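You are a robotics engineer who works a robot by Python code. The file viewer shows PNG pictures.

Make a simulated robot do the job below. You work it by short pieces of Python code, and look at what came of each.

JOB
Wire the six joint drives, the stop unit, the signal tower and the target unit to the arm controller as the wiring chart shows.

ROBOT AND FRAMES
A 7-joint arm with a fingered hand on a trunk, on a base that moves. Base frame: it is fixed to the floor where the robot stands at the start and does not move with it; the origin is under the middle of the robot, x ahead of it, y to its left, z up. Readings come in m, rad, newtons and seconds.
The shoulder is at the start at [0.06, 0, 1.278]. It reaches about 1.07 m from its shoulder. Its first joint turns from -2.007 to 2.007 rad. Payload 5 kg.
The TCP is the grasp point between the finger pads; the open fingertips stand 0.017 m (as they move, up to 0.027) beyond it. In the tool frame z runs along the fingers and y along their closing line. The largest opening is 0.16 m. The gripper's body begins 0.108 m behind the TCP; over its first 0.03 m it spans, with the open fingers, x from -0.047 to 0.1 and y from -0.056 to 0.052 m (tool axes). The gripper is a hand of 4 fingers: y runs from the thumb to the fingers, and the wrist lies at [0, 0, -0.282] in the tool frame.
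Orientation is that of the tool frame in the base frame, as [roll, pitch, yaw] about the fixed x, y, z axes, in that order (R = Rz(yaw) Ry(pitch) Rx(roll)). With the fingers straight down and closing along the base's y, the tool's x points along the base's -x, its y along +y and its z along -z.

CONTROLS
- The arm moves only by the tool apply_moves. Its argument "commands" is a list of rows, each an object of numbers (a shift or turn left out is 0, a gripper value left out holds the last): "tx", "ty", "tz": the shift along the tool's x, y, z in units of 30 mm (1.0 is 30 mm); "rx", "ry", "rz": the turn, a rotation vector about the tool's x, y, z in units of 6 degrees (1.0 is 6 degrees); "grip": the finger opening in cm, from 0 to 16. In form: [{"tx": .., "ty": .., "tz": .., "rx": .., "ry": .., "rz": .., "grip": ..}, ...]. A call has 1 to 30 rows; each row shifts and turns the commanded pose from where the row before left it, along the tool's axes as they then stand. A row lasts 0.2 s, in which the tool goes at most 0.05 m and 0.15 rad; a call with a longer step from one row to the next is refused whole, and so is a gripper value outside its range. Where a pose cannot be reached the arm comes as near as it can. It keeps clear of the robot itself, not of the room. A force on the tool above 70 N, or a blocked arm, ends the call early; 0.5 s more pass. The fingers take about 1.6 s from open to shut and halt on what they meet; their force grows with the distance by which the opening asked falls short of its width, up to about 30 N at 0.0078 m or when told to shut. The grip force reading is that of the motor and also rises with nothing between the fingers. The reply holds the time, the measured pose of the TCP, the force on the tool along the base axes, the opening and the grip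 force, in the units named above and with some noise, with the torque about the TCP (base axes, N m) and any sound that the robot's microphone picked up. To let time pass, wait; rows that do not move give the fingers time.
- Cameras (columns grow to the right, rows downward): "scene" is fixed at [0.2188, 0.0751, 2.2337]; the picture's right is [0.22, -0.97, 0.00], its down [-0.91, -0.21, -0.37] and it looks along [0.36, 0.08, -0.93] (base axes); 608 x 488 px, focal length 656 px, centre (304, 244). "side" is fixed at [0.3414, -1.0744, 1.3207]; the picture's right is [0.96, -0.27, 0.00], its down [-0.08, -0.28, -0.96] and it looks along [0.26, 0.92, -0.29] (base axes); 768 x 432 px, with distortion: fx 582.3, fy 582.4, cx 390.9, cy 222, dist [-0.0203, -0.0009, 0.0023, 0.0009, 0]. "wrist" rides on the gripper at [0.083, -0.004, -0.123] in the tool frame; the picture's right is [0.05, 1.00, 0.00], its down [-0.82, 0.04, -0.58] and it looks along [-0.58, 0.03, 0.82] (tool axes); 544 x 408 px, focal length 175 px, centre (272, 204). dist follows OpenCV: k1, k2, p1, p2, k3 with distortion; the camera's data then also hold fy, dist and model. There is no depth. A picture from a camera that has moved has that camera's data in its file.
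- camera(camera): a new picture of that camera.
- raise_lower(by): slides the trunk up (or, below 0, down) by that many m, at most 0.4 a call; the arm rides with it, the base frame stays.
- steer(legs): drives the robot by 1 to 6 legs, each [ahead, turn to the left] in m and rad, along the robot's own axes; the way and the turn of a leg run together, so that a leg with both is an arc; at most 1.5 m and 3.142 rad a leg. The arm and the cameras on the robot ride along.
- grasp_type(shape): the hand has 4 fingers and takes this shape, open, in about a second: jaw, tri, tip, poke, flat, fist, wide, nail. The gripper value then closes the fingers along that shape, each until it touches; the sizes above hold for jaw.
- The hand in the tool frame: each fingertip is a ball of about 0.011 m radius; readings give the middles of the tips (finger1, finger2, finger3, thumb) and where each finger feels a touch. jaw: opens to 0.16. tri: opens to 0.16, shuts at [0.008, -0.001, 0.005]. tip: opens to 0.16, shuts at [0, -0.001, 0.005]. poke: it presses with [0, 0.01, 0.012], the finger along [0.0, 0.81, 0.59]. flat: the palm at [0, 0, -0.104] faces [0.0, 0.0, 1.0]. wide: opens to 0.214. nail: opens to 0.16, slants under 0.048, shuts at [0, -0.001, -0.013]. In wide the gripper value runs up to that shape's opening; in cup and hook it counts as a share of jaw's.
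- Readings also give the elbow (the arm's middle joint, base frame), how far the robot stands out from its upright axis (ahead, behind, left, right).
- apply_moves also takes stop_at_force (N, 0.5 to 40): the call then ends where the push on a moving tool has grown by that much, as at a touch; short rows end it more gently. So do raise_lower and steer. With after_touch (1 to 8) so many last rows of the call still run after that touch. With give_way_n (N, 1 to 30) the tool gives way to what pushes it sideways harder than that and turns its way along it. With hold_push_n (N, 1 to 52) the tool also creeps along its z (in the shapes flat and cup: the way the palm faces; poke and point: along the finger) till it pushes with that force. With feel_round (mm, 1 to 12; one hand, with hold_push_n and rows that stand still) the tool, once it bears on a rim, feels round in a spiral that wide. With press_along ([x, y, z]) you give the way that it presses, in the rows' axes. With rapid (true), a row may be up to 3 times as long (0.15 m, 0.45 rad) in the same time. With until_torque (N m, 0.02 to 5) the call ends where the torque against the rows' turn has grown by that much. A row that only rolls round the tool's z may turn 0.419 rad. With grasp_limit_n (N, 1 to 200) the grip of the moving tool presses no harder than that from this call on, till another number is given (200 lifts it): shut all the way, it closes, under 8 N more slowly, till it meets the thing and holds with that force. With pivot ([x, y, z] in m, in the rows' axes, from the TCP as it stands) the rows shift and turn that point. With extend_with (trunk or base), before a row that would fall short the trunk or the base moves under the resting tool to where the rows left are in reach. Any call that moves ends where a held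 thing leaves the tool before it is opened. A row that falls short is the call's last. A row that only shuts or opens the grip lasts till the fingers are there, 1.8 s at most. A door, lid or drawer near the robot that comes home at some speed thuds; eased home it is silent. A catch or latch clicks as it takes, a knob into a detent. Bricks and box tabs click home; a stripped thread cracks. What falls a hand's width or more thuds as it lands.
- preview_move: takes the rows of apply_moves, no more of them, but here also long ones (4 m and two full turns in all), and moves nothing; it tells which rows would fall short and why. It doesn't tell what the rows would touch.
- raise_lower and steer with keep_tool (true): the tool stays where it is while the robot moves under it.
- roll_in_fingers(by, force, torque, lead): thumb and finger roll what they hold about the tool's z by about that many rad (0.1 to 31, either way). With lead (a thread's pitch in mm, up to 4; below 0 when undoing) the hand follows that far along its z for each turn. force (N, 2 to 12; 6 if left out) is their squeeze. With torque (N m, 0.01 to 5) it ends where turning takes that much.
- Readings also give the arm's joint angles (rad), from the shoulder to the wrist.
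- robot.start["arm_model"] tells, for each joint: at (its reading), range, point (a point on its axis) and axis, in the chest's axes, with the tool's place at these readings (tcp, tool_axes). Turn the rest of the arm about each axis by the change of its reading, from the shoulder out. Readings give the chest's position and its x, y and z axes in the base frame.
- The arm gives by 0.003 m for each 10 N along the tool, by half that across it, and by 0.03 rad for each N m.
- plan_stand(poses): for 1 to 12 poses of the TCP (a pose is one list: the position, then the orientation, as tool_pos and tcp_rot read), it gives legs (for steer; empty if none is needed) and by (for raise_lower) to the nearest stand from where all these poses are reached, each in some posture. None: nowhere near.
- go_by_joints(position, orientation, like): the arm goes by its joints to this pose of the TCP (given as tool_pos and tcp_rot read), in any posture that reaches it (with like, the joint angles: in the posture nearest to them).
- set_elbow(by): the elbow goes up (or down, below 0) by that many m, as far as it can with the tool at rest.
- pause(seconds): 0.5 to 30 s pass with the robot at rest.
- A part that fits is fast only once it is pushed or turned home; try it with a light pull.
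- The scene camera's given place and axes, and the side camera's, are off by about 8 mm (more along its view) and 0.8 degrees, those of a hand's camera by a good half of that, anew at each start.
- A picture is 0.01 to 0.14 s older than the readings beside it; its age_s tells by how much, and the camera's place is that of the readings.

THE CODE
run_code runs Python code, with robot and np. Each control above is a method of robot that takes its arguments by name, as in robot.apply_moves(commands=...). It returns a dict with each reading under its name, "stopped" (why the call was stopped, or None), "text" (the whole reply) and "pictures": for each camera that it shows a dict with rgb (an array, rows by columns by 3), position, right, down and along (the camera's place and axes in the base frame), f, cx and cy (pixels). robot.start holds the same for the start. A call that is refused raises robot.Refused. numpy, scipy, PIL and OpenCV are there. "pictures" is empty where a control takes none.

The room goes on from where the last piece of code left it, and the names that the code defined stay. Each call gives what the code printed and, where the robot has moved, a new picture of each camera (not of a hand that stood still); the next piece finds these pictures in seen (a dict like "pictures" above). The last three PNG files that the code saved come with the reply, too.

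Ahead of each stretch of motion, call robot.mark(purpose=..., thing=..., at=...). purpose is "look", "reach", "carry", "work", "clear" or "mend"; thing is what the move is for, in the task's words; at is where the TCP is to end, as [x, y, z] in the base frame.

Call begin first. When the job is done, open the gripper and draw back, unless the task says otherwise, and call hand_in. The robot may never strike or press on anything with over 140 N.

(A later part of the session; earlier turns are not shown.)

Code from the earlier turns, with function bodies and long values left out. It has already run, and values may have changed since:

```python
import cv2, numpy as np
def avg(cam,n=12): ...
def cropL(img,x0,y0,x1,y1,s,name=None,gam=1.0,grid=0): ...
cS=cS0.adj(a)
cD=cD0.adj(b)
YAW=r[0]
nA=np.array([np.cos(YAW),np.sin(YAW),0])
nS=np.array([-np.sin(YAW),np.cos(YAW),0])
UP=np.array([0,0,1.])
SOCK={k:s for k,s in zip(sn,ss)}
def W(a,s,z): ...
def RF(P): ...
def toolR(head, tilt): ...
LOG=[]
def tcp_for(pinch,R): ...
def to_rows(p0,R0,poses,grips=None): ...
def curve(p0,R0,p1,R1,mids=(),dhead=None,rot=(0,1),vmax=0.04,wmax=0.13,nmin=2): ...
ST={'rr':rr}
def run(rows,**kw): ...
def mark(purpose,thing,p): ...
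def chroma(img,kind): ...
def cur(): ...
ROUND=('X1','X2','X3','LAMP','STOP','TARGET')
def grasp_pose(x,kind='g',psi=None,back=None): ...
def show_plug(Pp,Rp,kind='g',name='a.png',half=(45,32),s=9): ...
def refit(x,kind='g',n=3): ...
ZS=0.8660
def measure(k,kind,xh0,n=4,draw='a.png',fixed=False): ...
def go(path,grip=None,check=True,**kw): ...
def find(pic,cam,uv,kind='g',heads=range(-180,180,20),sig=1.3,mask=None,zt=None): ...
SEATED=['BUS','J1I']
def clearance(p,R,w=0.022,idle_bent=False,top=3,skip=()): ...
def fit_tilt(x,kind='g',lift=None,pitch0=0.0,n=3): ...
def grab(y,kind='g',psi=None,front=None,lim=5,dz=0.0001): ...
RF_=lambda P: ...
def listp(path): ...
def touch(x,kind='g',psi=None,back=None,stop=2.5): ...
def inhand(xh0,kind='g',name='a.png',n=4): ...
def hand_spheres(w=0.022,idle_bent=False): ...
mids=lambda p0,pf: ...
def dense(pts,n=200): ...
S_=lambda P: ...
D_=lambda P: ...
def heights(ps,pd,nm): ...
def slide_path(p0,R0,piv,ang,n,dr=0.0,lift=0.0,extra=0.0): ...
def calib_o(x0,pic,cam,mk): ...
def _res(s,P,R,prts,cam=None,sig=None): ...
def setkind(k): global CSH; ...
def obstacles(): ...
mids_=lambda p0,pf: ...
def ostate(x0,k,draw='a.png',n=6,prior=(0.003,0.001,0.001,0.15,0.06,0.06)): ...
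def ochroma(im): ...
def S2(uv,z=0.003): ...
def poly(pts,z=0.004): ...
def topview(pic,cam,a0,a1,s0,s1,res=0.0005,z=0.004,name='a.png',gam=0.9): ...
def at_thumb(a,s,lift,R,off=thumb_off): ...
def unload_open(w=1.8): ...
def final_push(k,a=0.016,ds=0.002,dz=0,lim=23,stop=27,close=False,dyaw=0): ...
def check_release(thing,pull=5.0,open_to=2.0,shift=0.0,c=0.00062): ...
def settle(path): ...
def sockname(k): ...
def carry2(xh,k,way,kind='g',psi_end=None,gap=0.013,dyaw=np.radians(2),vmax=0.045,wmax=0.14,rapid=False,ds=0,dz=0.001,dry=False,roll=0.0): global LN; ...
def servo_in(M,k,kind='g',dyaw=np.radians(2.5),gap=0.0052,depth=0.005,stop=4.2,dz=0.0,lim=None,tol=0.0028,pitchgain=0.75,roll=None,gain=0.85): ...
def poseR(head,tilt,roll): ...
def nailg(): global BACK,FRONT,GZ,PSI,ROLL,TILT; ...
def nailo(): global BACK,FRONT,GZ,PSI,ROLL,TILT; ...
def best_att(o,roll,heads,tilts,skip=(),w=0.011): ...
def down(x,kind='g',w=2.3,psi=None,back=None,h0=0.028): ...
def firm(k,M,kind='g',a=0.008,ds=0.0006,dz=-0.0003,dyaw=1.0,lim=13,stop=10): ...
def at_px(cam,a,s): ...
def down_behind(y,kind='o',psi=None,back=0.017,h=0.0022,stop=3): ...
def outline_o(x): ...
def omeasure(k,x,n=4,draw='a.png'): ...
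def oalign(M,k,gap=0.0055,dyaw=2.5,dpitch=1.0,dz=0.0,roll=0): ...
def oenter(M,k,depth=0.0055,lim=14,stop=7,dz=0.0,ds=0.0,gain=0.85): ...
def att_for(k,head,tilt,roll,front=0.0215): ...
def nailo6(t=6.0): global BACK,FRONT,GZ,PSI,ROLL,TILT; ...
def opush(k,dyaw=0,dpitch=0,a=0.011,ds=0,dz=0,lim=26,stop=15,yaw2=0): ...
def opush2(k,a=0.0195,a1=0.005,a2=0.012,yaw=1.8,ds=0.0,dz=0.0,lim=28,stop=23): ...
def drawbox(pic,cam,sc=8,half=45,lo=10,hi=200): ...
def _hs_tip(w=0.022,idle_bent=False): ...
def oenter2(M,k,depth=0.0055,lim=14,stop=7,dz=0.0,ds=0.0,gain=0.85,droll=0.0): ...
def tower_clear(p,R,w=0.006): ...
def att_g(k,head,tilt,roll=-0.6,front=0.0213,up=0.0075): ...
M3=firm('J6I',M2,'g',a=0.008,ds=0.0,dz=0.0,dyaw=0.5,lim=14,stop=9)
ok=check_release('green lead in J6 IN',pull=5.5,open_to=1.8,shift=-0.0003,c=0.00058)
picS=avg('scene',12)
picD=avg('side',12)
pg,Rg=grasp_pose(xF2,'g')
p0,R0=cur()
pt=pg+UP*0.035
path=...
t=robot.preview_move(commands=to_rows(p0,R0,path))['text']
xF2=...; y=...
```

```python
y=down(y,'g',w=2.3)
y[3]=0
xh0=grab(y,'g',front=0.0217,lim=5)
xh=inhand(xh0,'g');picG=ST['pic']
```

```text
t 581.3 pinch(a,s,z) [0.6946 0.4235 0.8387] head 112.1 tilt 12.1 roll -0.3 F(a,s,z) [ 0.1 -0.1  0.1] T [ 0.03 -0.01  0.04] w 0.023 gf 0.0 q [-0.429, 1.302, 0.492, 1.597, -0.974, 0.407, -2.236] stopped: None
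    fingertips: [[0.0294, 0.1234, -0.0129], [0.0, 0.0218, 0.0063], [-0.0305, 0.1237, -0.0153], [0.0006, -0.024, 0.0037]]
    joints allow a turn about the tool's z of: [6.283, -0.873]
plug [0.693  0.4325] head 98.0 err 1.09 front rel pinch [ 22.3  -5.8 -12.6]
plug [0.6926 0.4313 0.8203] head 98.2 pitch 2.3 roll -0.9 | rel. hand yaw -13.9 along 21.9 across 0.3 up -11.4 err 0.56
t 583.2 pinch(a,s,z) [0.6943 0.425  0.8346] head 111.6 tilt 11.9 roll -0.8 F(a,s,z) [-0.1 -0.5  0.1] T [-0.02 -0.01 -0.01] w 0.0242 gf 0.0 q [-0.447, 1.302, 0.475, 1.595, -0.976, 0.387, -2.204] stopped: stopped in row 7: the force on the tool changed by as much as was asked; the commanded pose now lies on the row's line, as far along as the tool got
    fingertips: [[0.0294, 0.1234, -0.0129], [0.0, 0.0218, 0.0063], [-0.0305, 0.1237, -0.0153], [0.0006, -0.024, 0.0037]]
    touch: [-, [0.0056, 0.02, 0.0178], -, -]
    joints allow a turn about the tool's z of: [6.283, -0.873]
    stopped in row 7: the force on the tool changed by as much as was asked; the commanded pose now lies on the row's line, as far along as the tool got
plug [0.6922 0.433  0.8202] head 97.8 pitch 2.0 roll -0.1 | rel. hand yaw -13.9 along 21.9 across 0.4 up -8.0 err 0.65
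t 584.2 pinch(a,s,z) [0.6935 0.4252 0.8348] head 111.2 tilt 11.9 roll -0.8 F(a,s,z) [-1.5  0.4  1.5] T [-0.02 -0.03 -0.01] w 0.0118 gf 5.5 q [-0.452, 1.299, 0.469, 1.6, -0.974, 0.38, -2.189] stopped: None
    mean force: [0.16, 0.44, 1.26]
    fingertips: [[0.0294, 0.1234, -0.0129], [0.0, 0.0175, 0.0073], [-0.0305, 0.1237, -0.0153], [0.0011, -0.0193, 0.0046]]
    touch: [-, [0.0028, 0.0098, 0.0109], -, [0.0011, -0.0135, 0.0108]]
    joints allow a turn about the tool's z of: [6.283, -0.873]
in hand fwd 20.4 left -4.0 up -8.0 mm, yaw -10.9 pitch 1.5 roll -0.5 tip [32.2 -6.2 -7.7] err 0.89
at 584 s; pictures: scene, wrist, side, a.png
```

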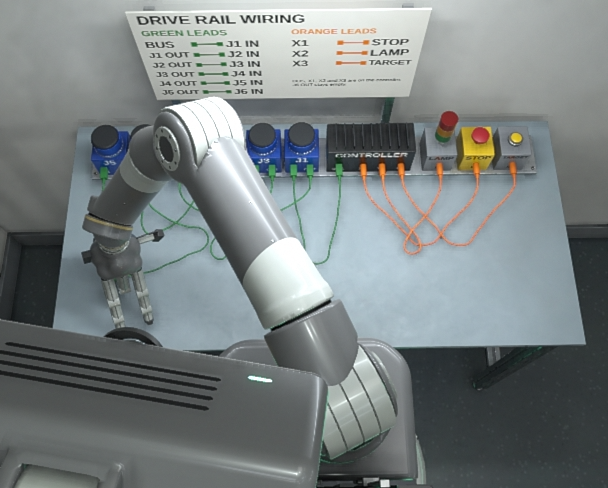

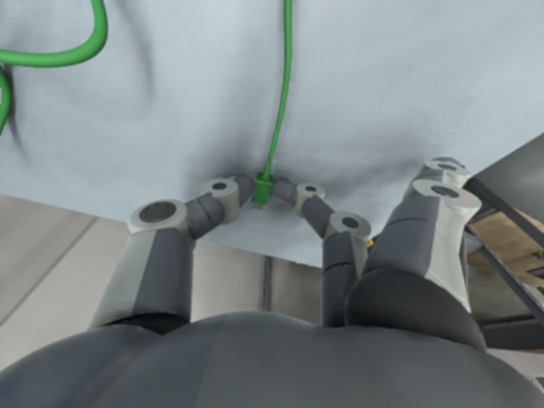

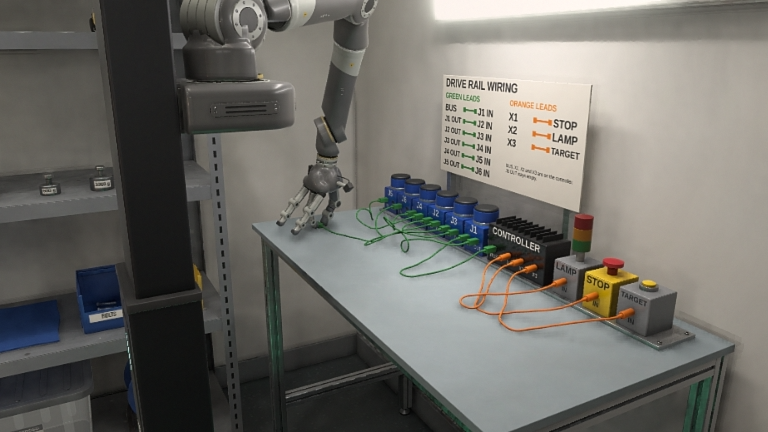

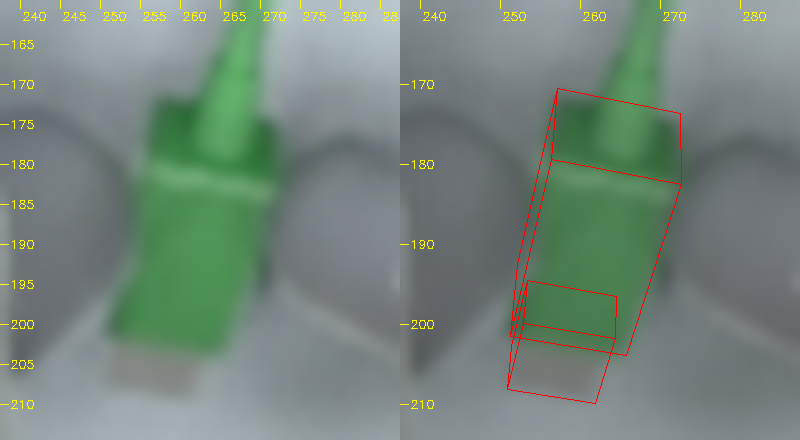

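```python
xh=np.r_[xh[:3],xh[3],0.0,0.0]
way=[(0.700,0.428,0.878,106),(0.765,0.440,0.925,66),(0.850,0.438,0.922,24),(0.890,0.436,0.894,None)]
M=carry2(xh,'J5O',way,'g',psi_end=np.radians(10.0),gap=0.012,dyaw=np.radians(2.5),dz=0.0015,vmax=0.03,wmax=0.115,roll=2.0)
```

```text
21 rows, clearance (13.3, 'thumb', 'plug J6I')
t 588.5 pinch(a,s,z) [0.9032 0.4355 0.8724] head 12.9 tilt 12.2 roll 1.9 F(a,s,z) [-0.6 -0.5  0.1] T [ 0.01 -0.01  0.01] w 0.0125 gf 5.0 q [-0.665, 1.333, 0.098, 1.115, -0.483, 0.592, -0.986] stopped: None
    fingertips: [[0.0299, 0.1004, 0.0021], [-0.0001, 0.0161, 0.0055], [-0.0305, 0.0998, 0.0023], [0.0011, -0.0193, 0.0046]]
    touch: [-, [0.0005, 0.007, 0.0049], -, [-0.0009, -0.008, 0.006]]
    joints allow a turn about the tool's z of: [4.887, -2.269]
hand fwd 20.5 left -3.5 up -8.4 mm, yaw -8.2 pitch -2.1 roll 1.6 tip [32.3 -5.2 -8.8] 1.14
sock d [-0.61  0.21] +- [0.03 0.03] 0.89 | socket - tip (a,s,z) mm [12.18 -2.49  0.94] plug yaw 4.6 pitch -2.0 roll 3.5 idle gap 27.7 thumb gap 29.2
at 589 s; pictures: scene, wrist, side, a.png
```

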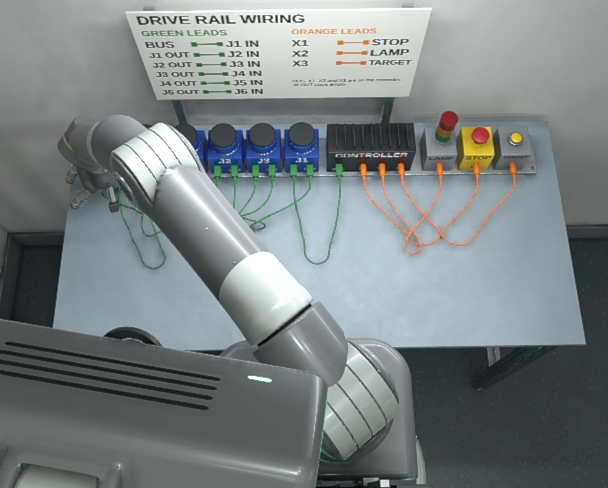

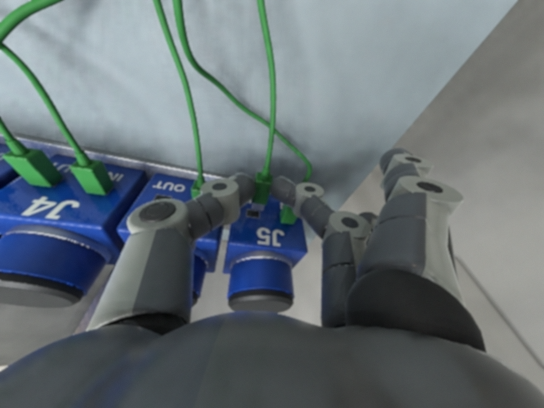

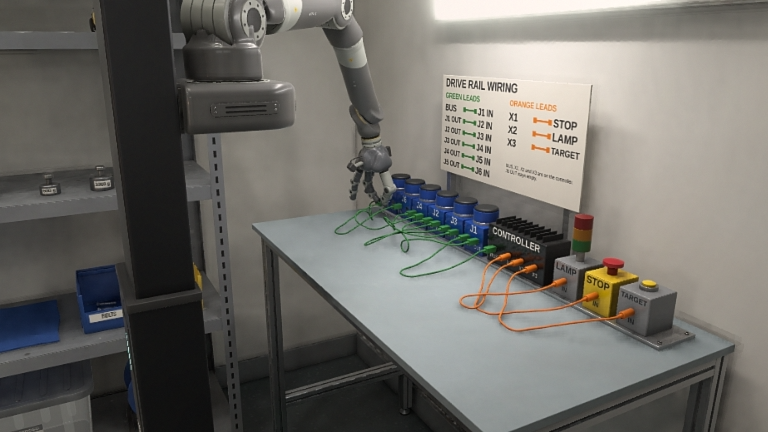

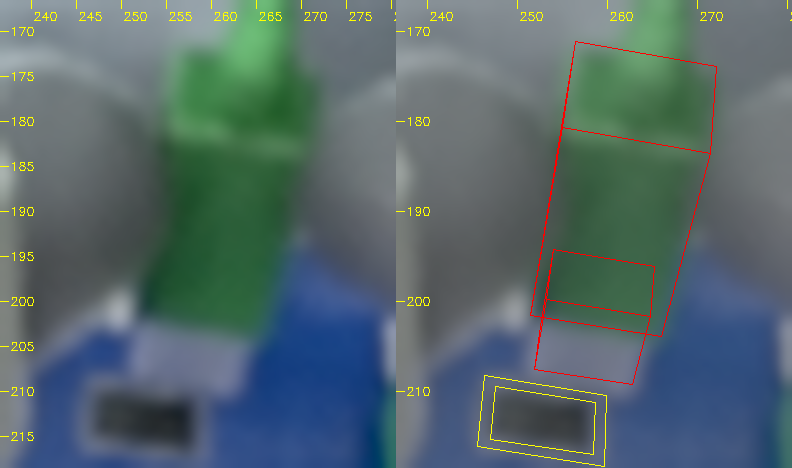

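```python
M2=servo_in(M,'J5O','g',dyaw=np.radians(2.3),dz=0.0003,depth=0.004,stop=4.5,lim=7.5,roll=2.0)
print(clearance(ST['p'],ST['R'],w=0.012,idle_bent=True,top=4))
```

```text
t 589.6 pinch(a,s,z) [0.9094 0.4344 0.8733] head 10.8 tilt 13.5 roll 0.8 F(a,s,z) [-0.4  0.1  0. ] T [0. 0. 0.] w 0.0125 gf 5.2 q [-0.695, 1.339, 0.058, 1.1, -0.483, 0.593, -0.93] stopped: None
    fingertips: [[0.0299, 0.1004, 0.0021], [-0.0001, 0.0161, 0.0055], [-0.0305, 0.0998, 0.0023], [0.0011, -0.0193, 0.0046]]
    touch: [-, [0.0011, 0.0078, 0.0056], -, [-0.0017, -0.0079, 0.0053]]
    joints allow a turn about the tool's z of: [4.887, -2.269]
hand fwd 19.9 left -3.9 up -8.1 mm, yaw -9.2 pitch -1.9 roll 1.3 tip [31.8 -5.8 -8.5] 0.98
sock d [-0.94  0.69] +- [0.07 0.1 ] 1.03 | socket - tip (a,s,z) mm [5.86 0.62 0.23] plug yaw 1.5 pitch -0.5 roll 2.3 idle gap 17.8 thumb gap 23.4
t 591.4 pinch(a,s,z) [0.9169 0.4349 0.8734] head 10.8 tilt 13.4 roll 0.8 F(a,s,z) [-3.1 -0.8  0.6] T [-0.01  0.05 -0.03] w 0.0124 gf 7.3 q [-0.684, 1.356, 0.065, 1.063, -0.487, 0.621, -0.955] stopped: None
    fingertips: [[0.0301, 0.0948, 0.0039], [-0.0001, 0.0161, 0.0055], [-0.0298, 0.0954, 0.0045], [-0.0001, -0.0181, 0.0044]]
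    touch: [-, [0.0016, 0.0072, 0.0066], -, [-0.0009, -0.0082, 0.0059]]
    joints allow a turn about the tool's z of: [4.887, -2.269]
hand fwd 19.0 left -3.3 up -8.7 mm, yaw -8.6 pitch -3.9 roll -0.6 tip [30.9 -5.1 -9.5] 1.0
sock d [-0.01  0.99] +- [0.13 0.18] 0.75 | socket - tip (a,s,z) mm [-1.41 -0.19  1.4 ] plug yaw 2.1 pitch -2.6 roll 0.3 idle gap 8.8 thumb gap 14.3
[(4.6, 'finger', 'plug J5I'), (7.3, 'finger', 'relief J5I'), (9.4, 'thumb', 'plug J6I'), (13.5, 'thumbk1', 'J6')]
at 591 s; pictures: scene, wrist, side, b.png
```

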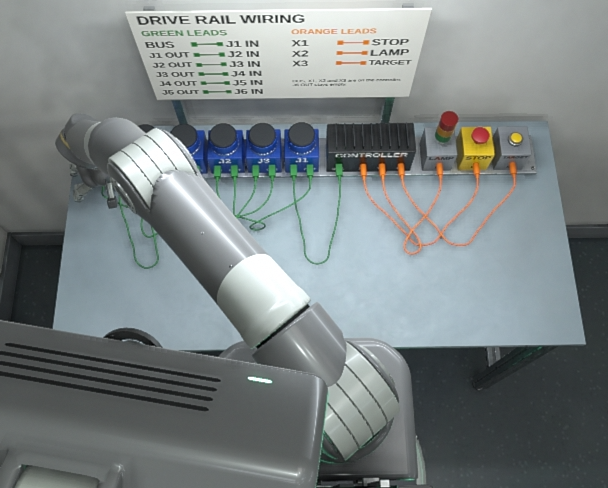

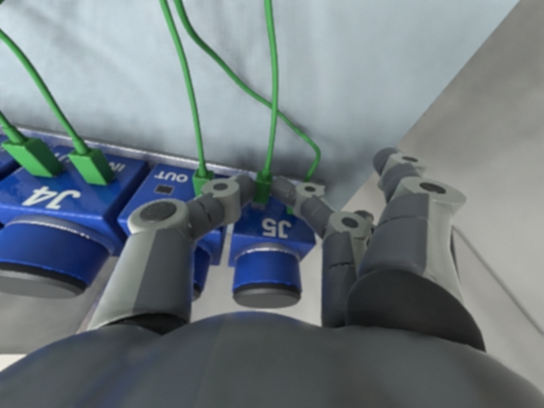

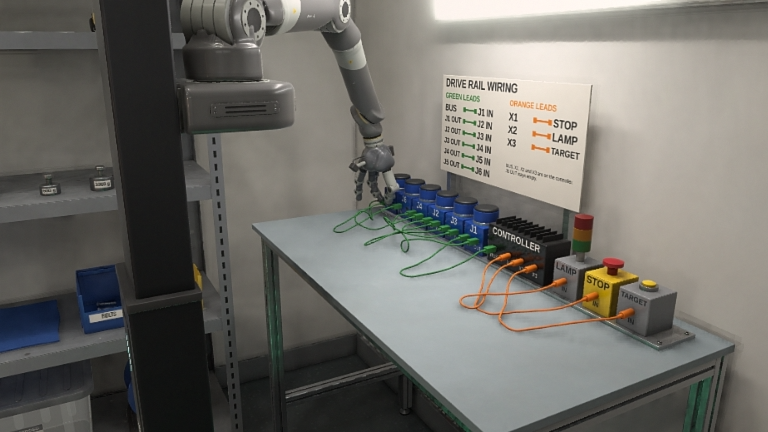

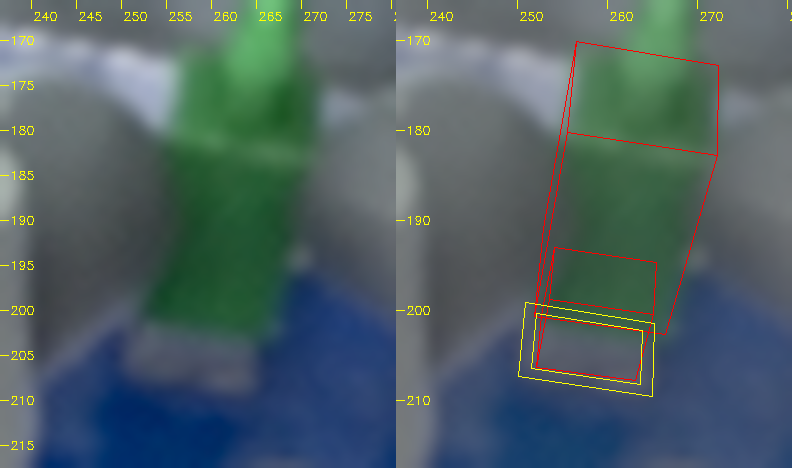

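```python
M3=firm('J5O',M2,'g',a=0.008,ds=0.0002,dz=0.0,dyaw=0.0,lim=14,stop=9)
print(clearance(ST['p']+nA*(0.0113-M3['depth']),ST['R'],w=0.0105,idle_bent=True,top=4))
```

```text
t 593.0 pinch(a,s,z) [0.9222 0.4348 0.8747] head 10.8 tilt 13.2 roll 0.6 F(a,s,z) [-8.8 -2.2  1.3] T [-0.03  0.06 -0.02] w 0.012 gf 13.9 q [-0.677, 1.368, 0.072, 1.033, -0.489, 0.644, -0.976] stopped: None
    fingertips: [[0.03, 0.0954, 0.0042], [0.0001, 0.0157, 0.0065], [-0.0298, 0.0954, 0.0045], [0.0, -0.0168, 0.0037]]
    touch: [-, [0.0008, 0.0081, 0.0063], -, [-0.0009, -0.0078, 0.0055]]
    joints allow a turn about the tool's z of: [4.887, -2.269]
hand fwd 18.9 left -2.9 up -9.0 mm, yaw -7.6 pitch -4.9 roll 0.4 tip [ 30.8  -4.5 -10. ] 0.89
sock d [-0.8   1.08] +- [0.3 1.4] 1.27 | socket - tip (a,s,z) mm [-5.18 -0.73  1.21] plug yaw 3.0 pitch -3.7 roll 1.1 idle gap 4.7 thumb gap 10.8
depth 5.2 [(4.1, 'finger', 'plug J5I'), (8.7, 'finger', 'relief J5I'), (9.6, 'thumb', 'plug J6I')]
[(3.4, 'finger', 'plug J5I'), (3.5, 'thumbk1', 'J6'), (4.5, 'thumb', 'J5'), (8.8, 'finger', 'relief J5I')]
at 593 s; pictures: scene, wrist, side, b.png
```

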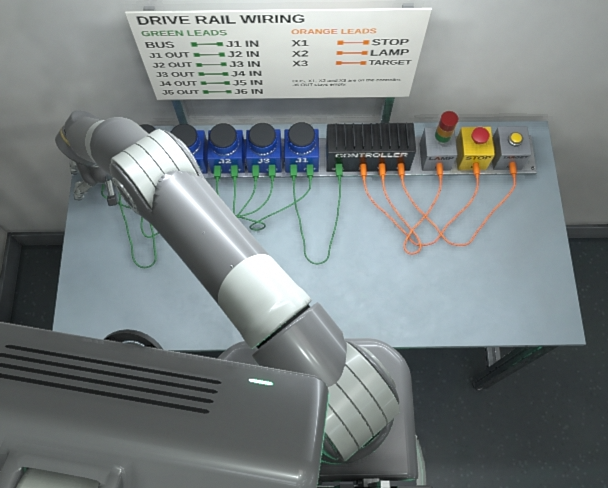

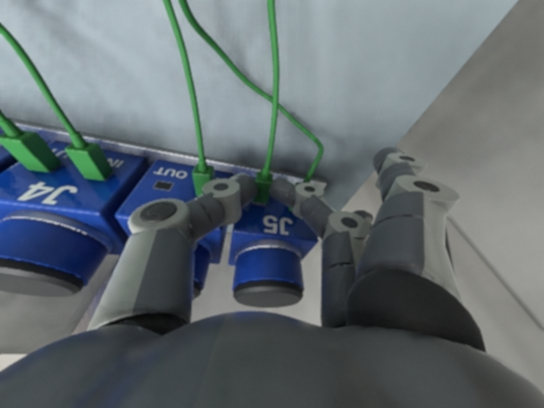

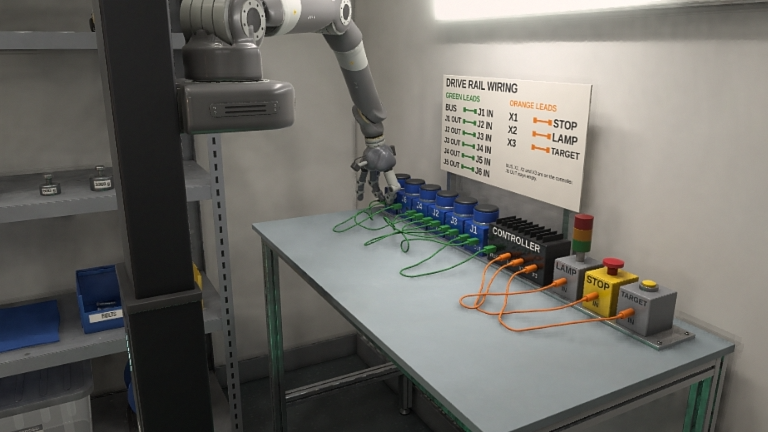

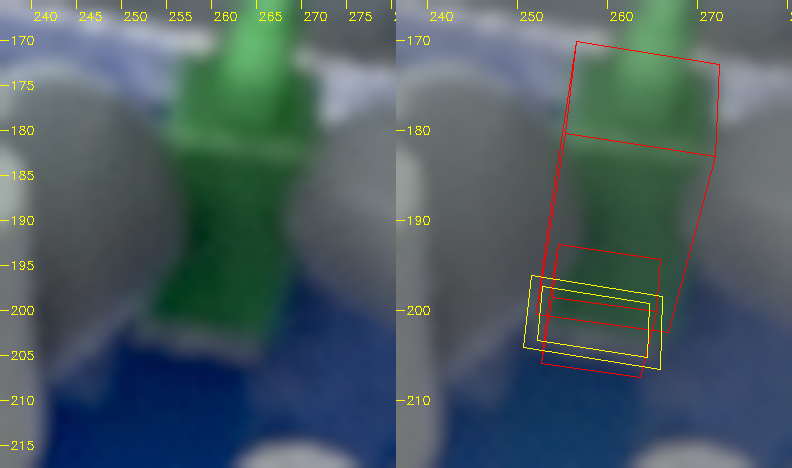

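```python
rr=final_push('J5O',a=0.0148,ds=0.0003,dz=0.0,lim=24,stop=19,dyaw=-0.5)
M4=measure('J5O','g',M3['x'],n=2,draw='b.png')
```

```text
t 595.4 pinch(a,s,z) [0.9281 0.4348 0.8732] head 9.9 tilt 13.0 roll 0.6 F(a,s,z) [-26.6  -5.2   5.6] T [-0.    0.11 -0.09] w 0.0127 gf 24.0 q [-0.67, 1.396, 0.075, 0.974, -0.49, 0.689, -0.998] stopped: None
    fingertips: [[0.0305, 0.0944, 0.0041], [0.0001, 0.0157, 0.0065], [-0.0298, 0.0954, 0.0045], [0.0, -0.0168, 0.0037]]
    touch: [-, [0.0015, 0.0091, 0.0054], -, [-0.001, -0.0081, 0.0053]]
    joints allow a turn about the tool's z of: [4.712, -2.094]
    heard: snap
heard snap
hand fwd 19.0 left -3.0 up -9.6 mm, yaw -8.5 pitch -6.4 roll -0.1 tip [ 30.8  -4.8 -11. ] 1.27
sock d [-0.83  0.75] +- [1.33 2.13] 0.37 | socket - tip (a,s,z) mm [-11.72  -0.69   3.21] plug yaw 1.3 pitch -5.6 roll 0.5 idle gap -3.2 thumb gap 4.6
at 595 s; pictures: scene, wrist, side, b.png
```

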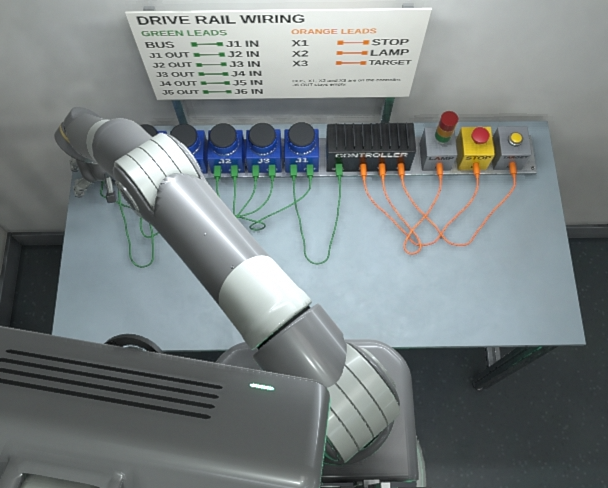

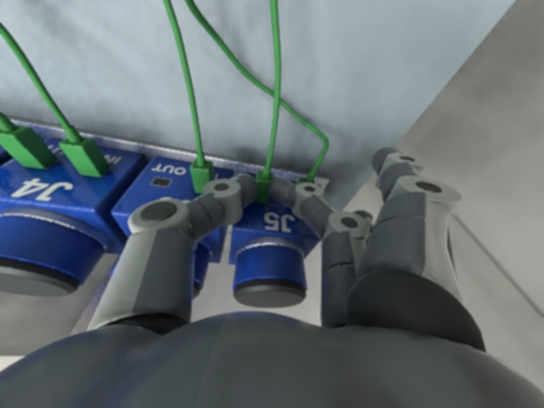

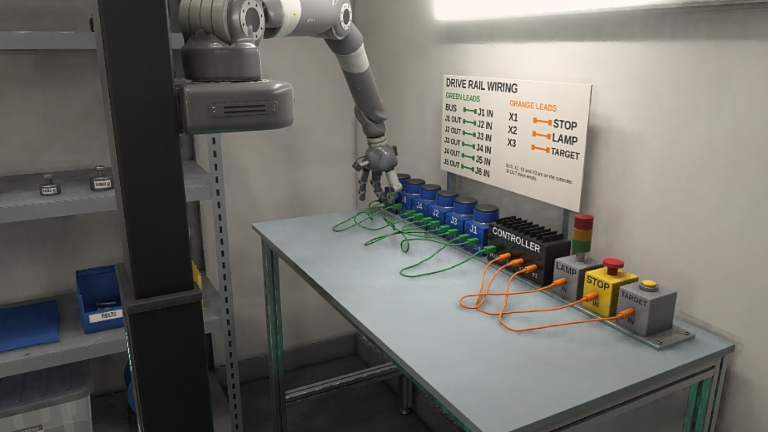

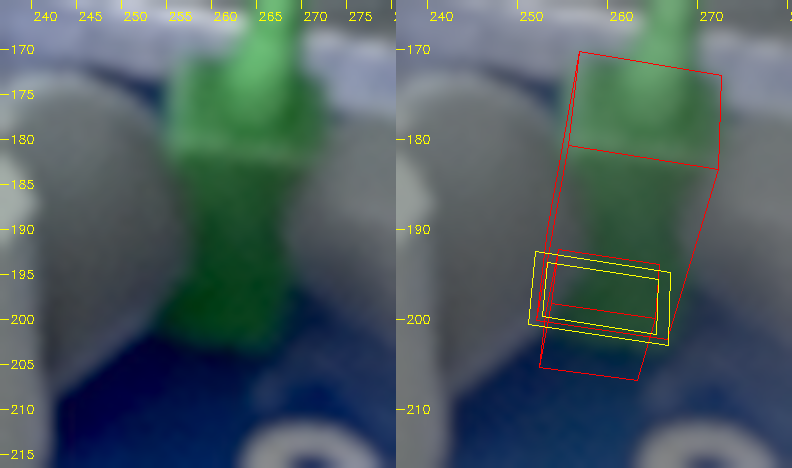

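```python
ok=check_release('green lead in J5 OUT',pull=5.5,open_to=1.8,shift=-0.0003,c=0.00062)
if ok: SEATED.append('J5O')
print(len(SEATED),SEATED)
```

```text
t 596.5 pinch(a,s,z) [0.9262 0.4345 0.8746] head 10.2 tilt 14.0 roll 0.6 F(a,s,z) [ 7.8  1.7 -4.3] T [-0.01 -0.05  0.04] w 0.0123 gf 24.2 q [-0.682, 1.363, 0.059, 1.044, -0.49, 0.625, -0.951] stopped: None
    fingertips: [[0.0305, 0.0944, 0.0041], [0.0001, 0.0157, 0.0065], [-0.0298, 0.0954, 0.0045], [0.0, -0.0168, 0.0037]]
    touch: [-, [0.0017, 0.0077, 0.0053], -, [0.0, -0.0074, 0.0048]]
    joints allow a turn about the tool's z of: [4.887, -2.269]
pull 7.8 N, moved 1.5 mm
t 597.6 pinch(a,s,z) [0.9229 0.4328 0.8748] head 10.2 tilt 13.7 roll 0.6 F(a,s,z) [0.9 0.5 1.5] T [ 0.01 -0.01  0.  ] w 0.0183 gf 0.0 q [-0.682, 1.363, 0.061, 1.044, -0.49, 0.63, -0.953] stopped: None
    fingertips: [[0.0295, 0.096, 0.004], [0.0, 0.0181, 0.0062], [-0.0306, 0.0968, 0.0038], [0.0007, -0.0195, 0.0029]]
    touch: [-, [-0.0001, 0.0264, 0.0072], -, -]
    joints allow a turn about the tool's z of: [4.887, -2.269]
18 ['BUS', 'J1I', 'J1O', 'J2I', 'J3I', 'TARGET', 'J3O', 'J2O', 'J4I', 'J4O', 'J5I', 'STOP', 'X1', 'X2', 'X3', 'LAMP', 'J6I', 'J5O']
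at 598 s; pictures: scene, wrist, side
```

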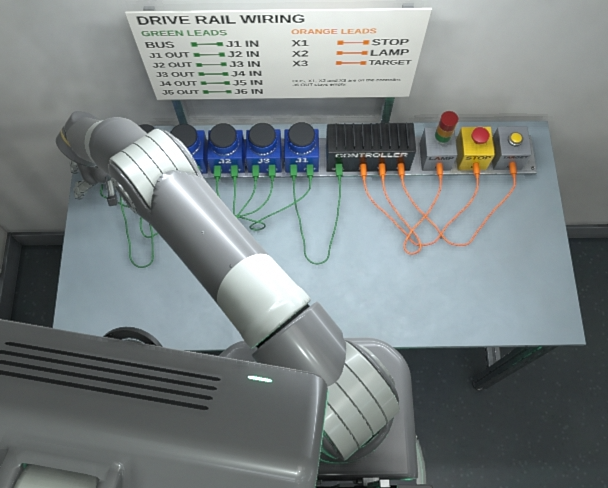

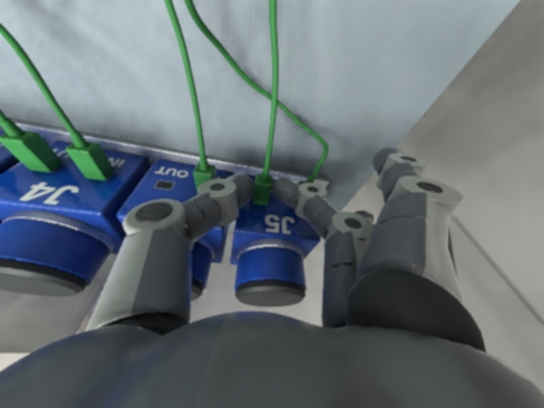

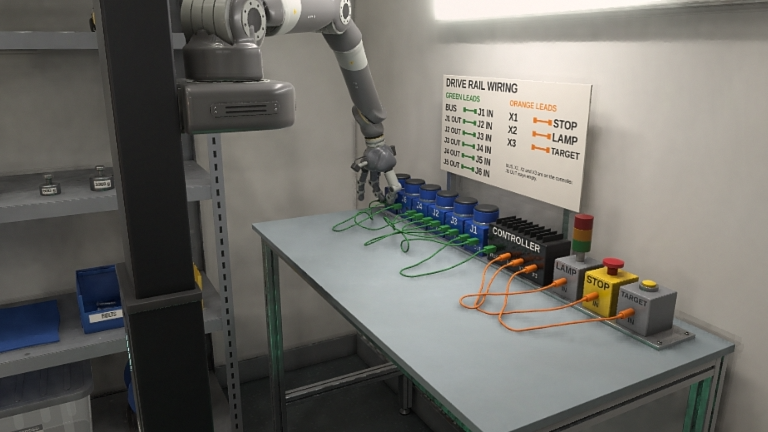

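```python
p0,R0=cur();R1=toolR(YAW+np.radians(10),np.radians(10));p1=tcp_for(W(0.60,0.45,1.0),R1)
path=curve(p0,R0,p1,R1,mids=[p0+UP*0.085-nA*0.025,p0+UP*0.125-nA*0.13],vmax=0.044)
print([clearance(*q,w=0.018,idle_bent=True,top=1) for q in path[:4]])
rows=to_rows(p0,R0,path,[None]*3+[10.0]*(len(path)-3));t=robot.preview_move(commands=rows)['text'];print(t)
if t.startswith('every'):
    mark('clear','green lead in J5 OUT',p1);rr=run(rows)
picS=avg('scene',16);picD=avg('side',16)
cropL(picS['rgb'],85,115,365,280,5,'a.png');cropL(picS['rgb'],320,105,550,270,5,'b.png');cropL(picD['rgb'],325,165,545,290,6,'c.png')
```

```text
[[(11.2, 'finger', 'plug J5O')], [(35.5, 'thumbnail', 'J5')], [(74.6, 'thumbnail', 'J5')], [(115.0, 'thumbnail', 'relief J5O')]]
every row is in reach
fingertips at the last pose, as now bent (base frame): [[0.414, 0.655, 0.996], [0.472, 0.595, 0.999], [0.468, 0.678, 1.007], [0.487, 0.56, 1.002]]
t 600.1 pinch(a,s,z) [0.6031 0.4514 1.0003] head 9.9 tilt 10.3 roll 0.1 F(a,s,z) [0.8 0.4 0.7] T [-0.02  0.03 -0.04] w 0.0982 gf 0.1 q [-1.208, 0.801, -0.068, 1.887, -0.386, 0.428, -0.429] stopped: None
    fingertips: [[0.0307, 0.1245, -0.0149], [0.001, 0.0597, 0.0068], [-0.0299, 0.1238, -0.0133], [-0.0005, -0.063, 0.0043]]
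    joints allow a turn about the tool's z of: [4.014, -3.142]
at 600 s; pictures: scene, wrist, side, a.png, b.png, c.png
```

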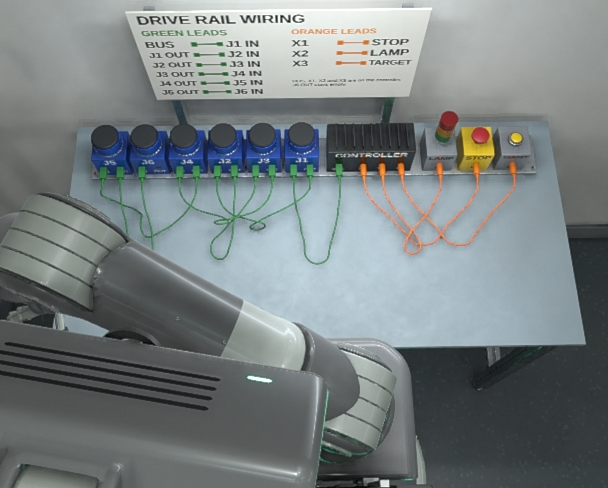

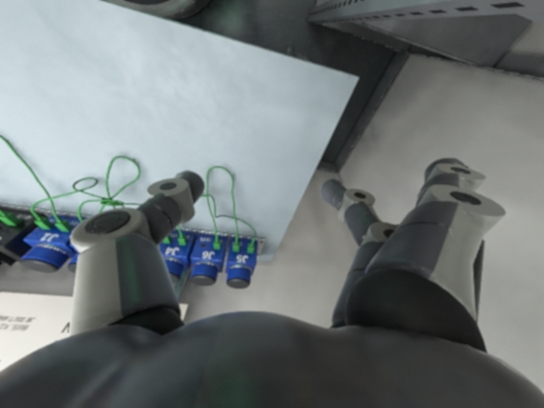

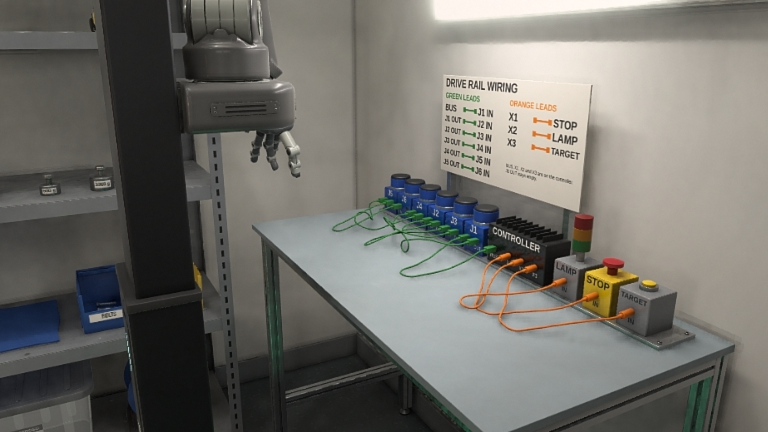

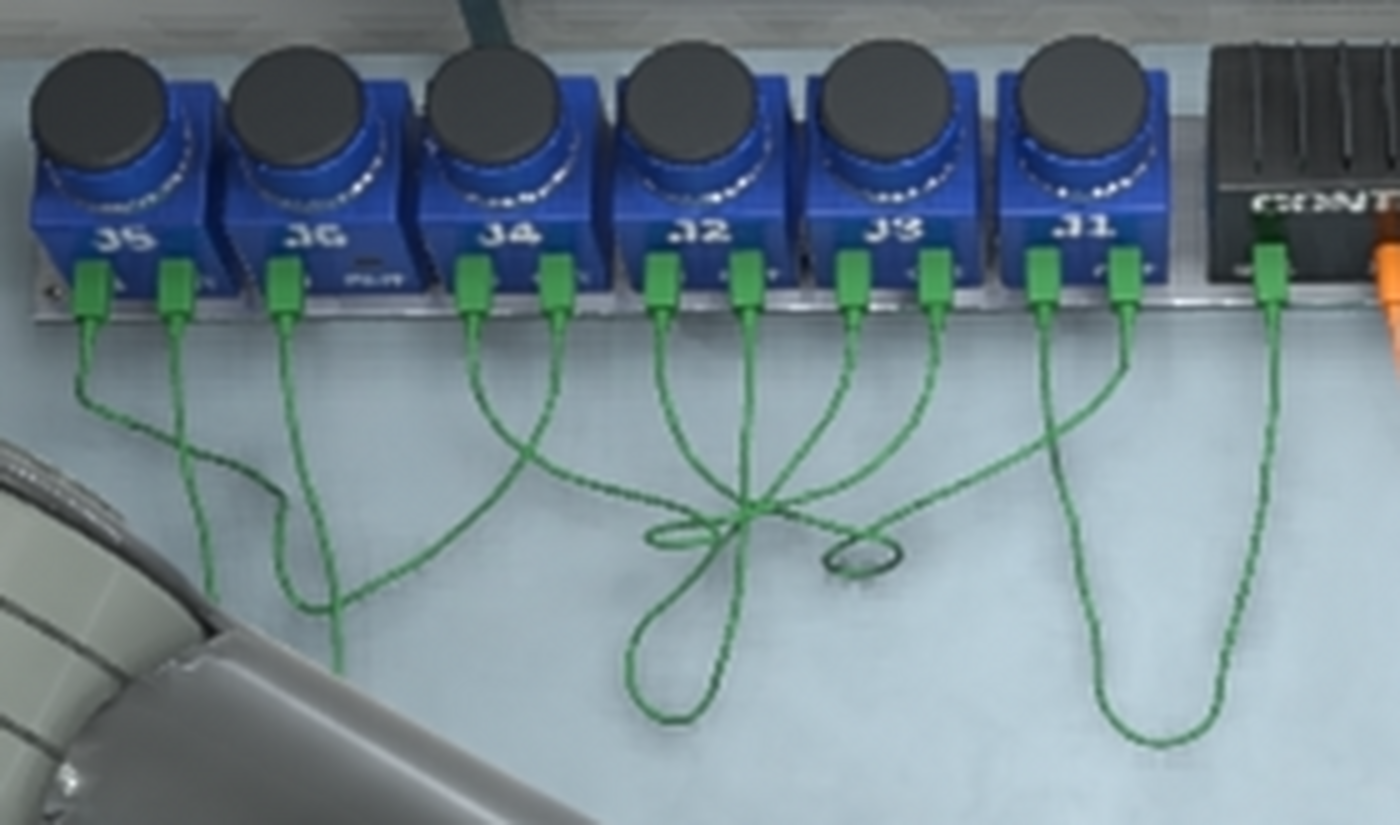

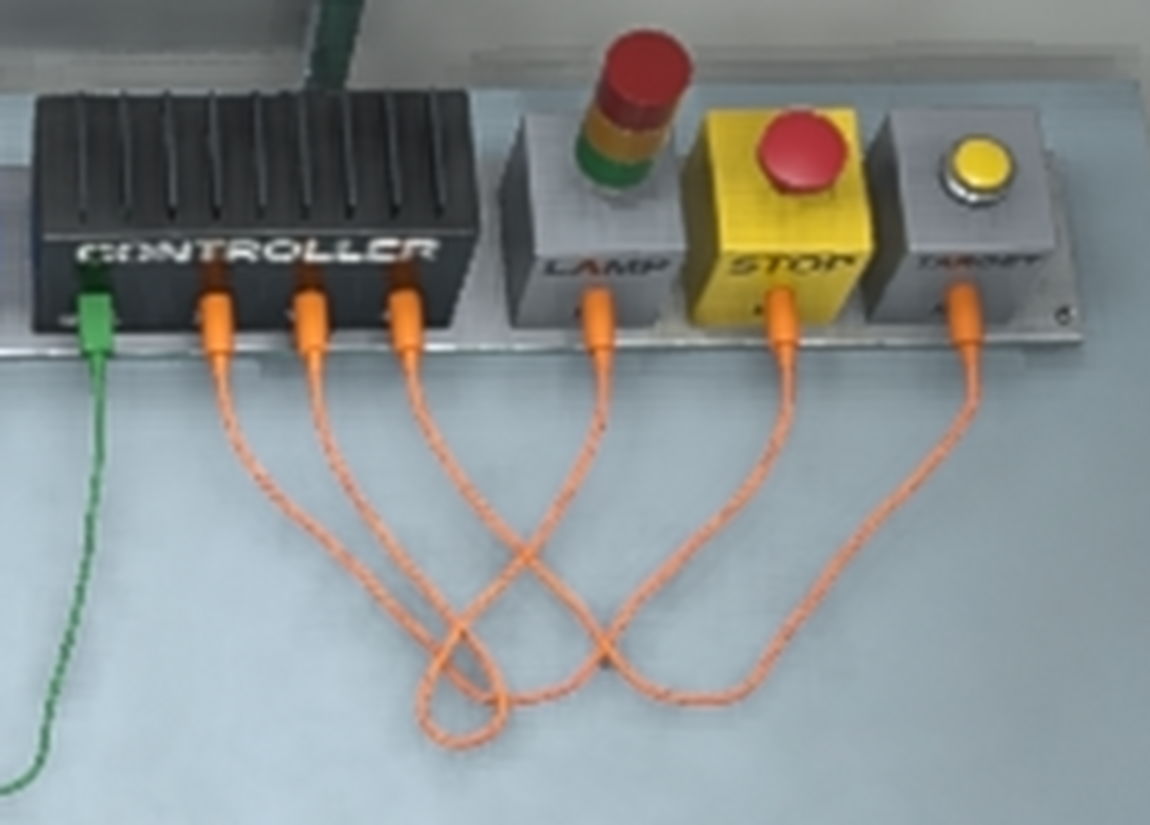

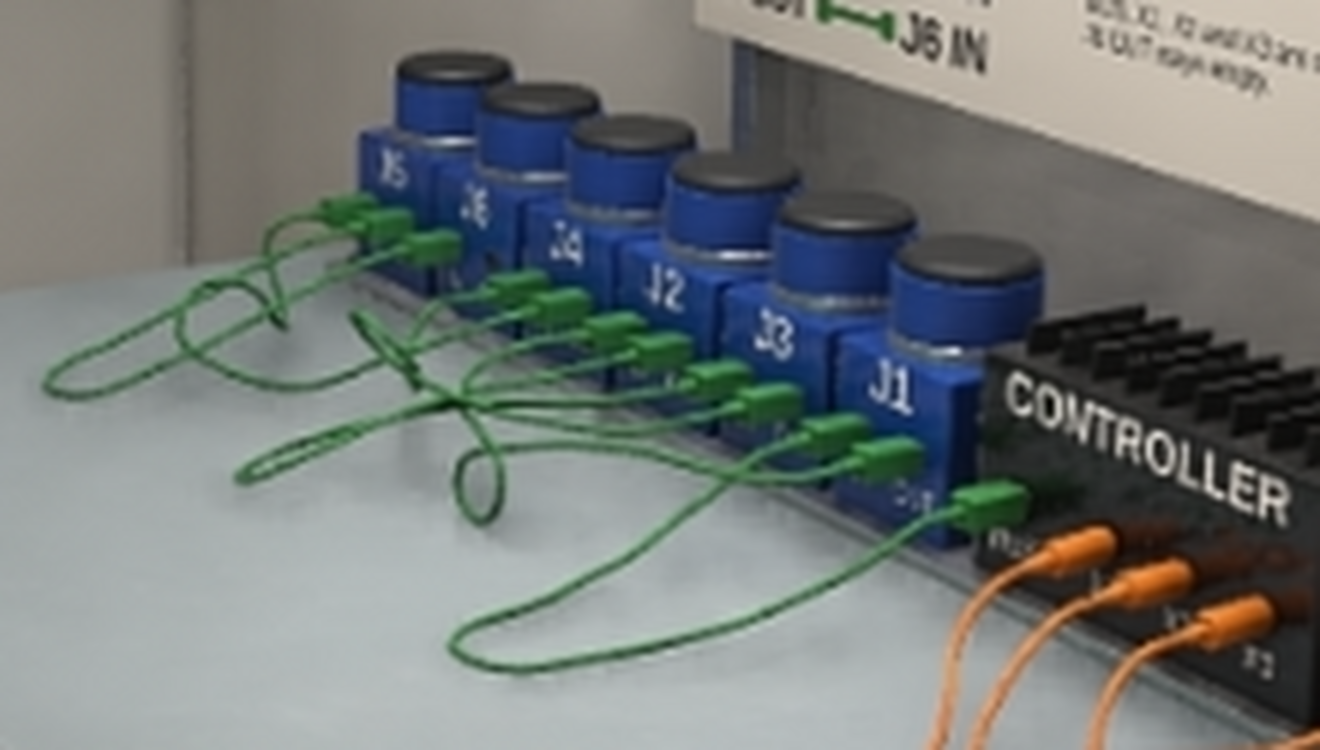

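```python
for e in LOG:
    r=e[2]
    if r.get('heard'):
        P=RF(r['tool_pos']);k=min(SOCK,key=lambda k:abs(SOCK[k]-P[1]));print(r['clock'],r['heard'],k if P[0]>0.9 else P,end=' | ')
print()
for k in sorted(SEATED,key=lambda k:-SOCK[k]):
    kind='o' if k in ROUND else 'g';ch=chroma(picS['f32'],kind);A=np.arange(0.905,0.936,0.0002);offs=(-0.0052,0.0052) if kind=='g' else (-0.0046,0.0046);zz=ZS+(0.0063 if kind=='g' else 0.005)
    prof=0
    for o_ in offs:
        uv=cS.proj(np.array([W(a,SOCK[k]+o_,zz) for a in A])).astype(np.float32);prof=prof+cv2.remap(ch,uv[None,:,0],uv[None,:,1],cv2.INTER_CUBIC)[0]
    lo,hi=np.median(prof[:15]),np.median(prof[-40:]);i=np.where(prof<(lo+hi)/2)[0].max();print(k,'rear edge a=%.4f'%A[i])
cropL(picS['rgb'],120,5,440,105,4,'a.png')
```

```text
33.6 snap BUS | 56.1 snap J1I | 99.6 snap J1O | 153.4 snap J2I | 196.7 snap J3I | 257.6 snap TARGET | 314.1 snap J3O | 349.9 snap J2O | 377.1 snap J4I | 404.7 snap J4O | 433.6 snap J5I | 456.0 snap STOP | 484.8 snap X1 | 507.7 snap X2 | 530.0 snap X3 | 549.0 snap LAMP | 573.8 snap J6I | 595.4 snap J5O | 
J5I rear edge a=0.9156
J5O rear edge a=0.9162
J6I rear edge a=0.9170
J4I rear edge a=0.9164
J4O rear edge a=0.9162
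J2I rear edge a=0.9156
J2O rear edge a=0.9174
J3I rear edge a=0.9160
J3O rear edge a=0.9148
J1I rear edge a=0.9158
J1O rear edge a=0.9154
BUS rear edge a=0.9158
X1 rear edge a=0.9148
X2 rear edge a=0.9152
X3 rear edge a=0.9152
LAMP rear edge a=0.9148
STOP rear edge a=0.9158
TARGET rear edge a=0.9148
at 600 s; pictures: a.png
```

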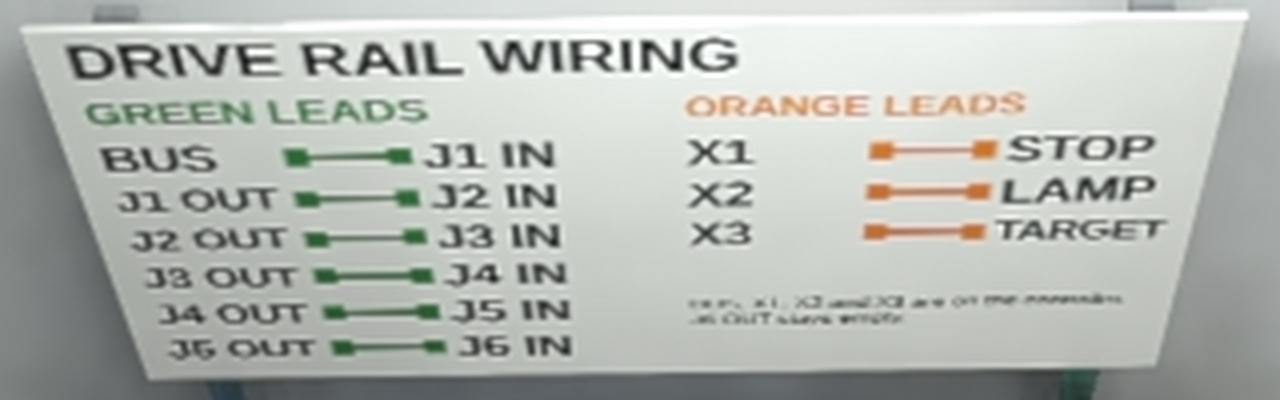

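Request:
hand_in()

```text
Handed in.
```

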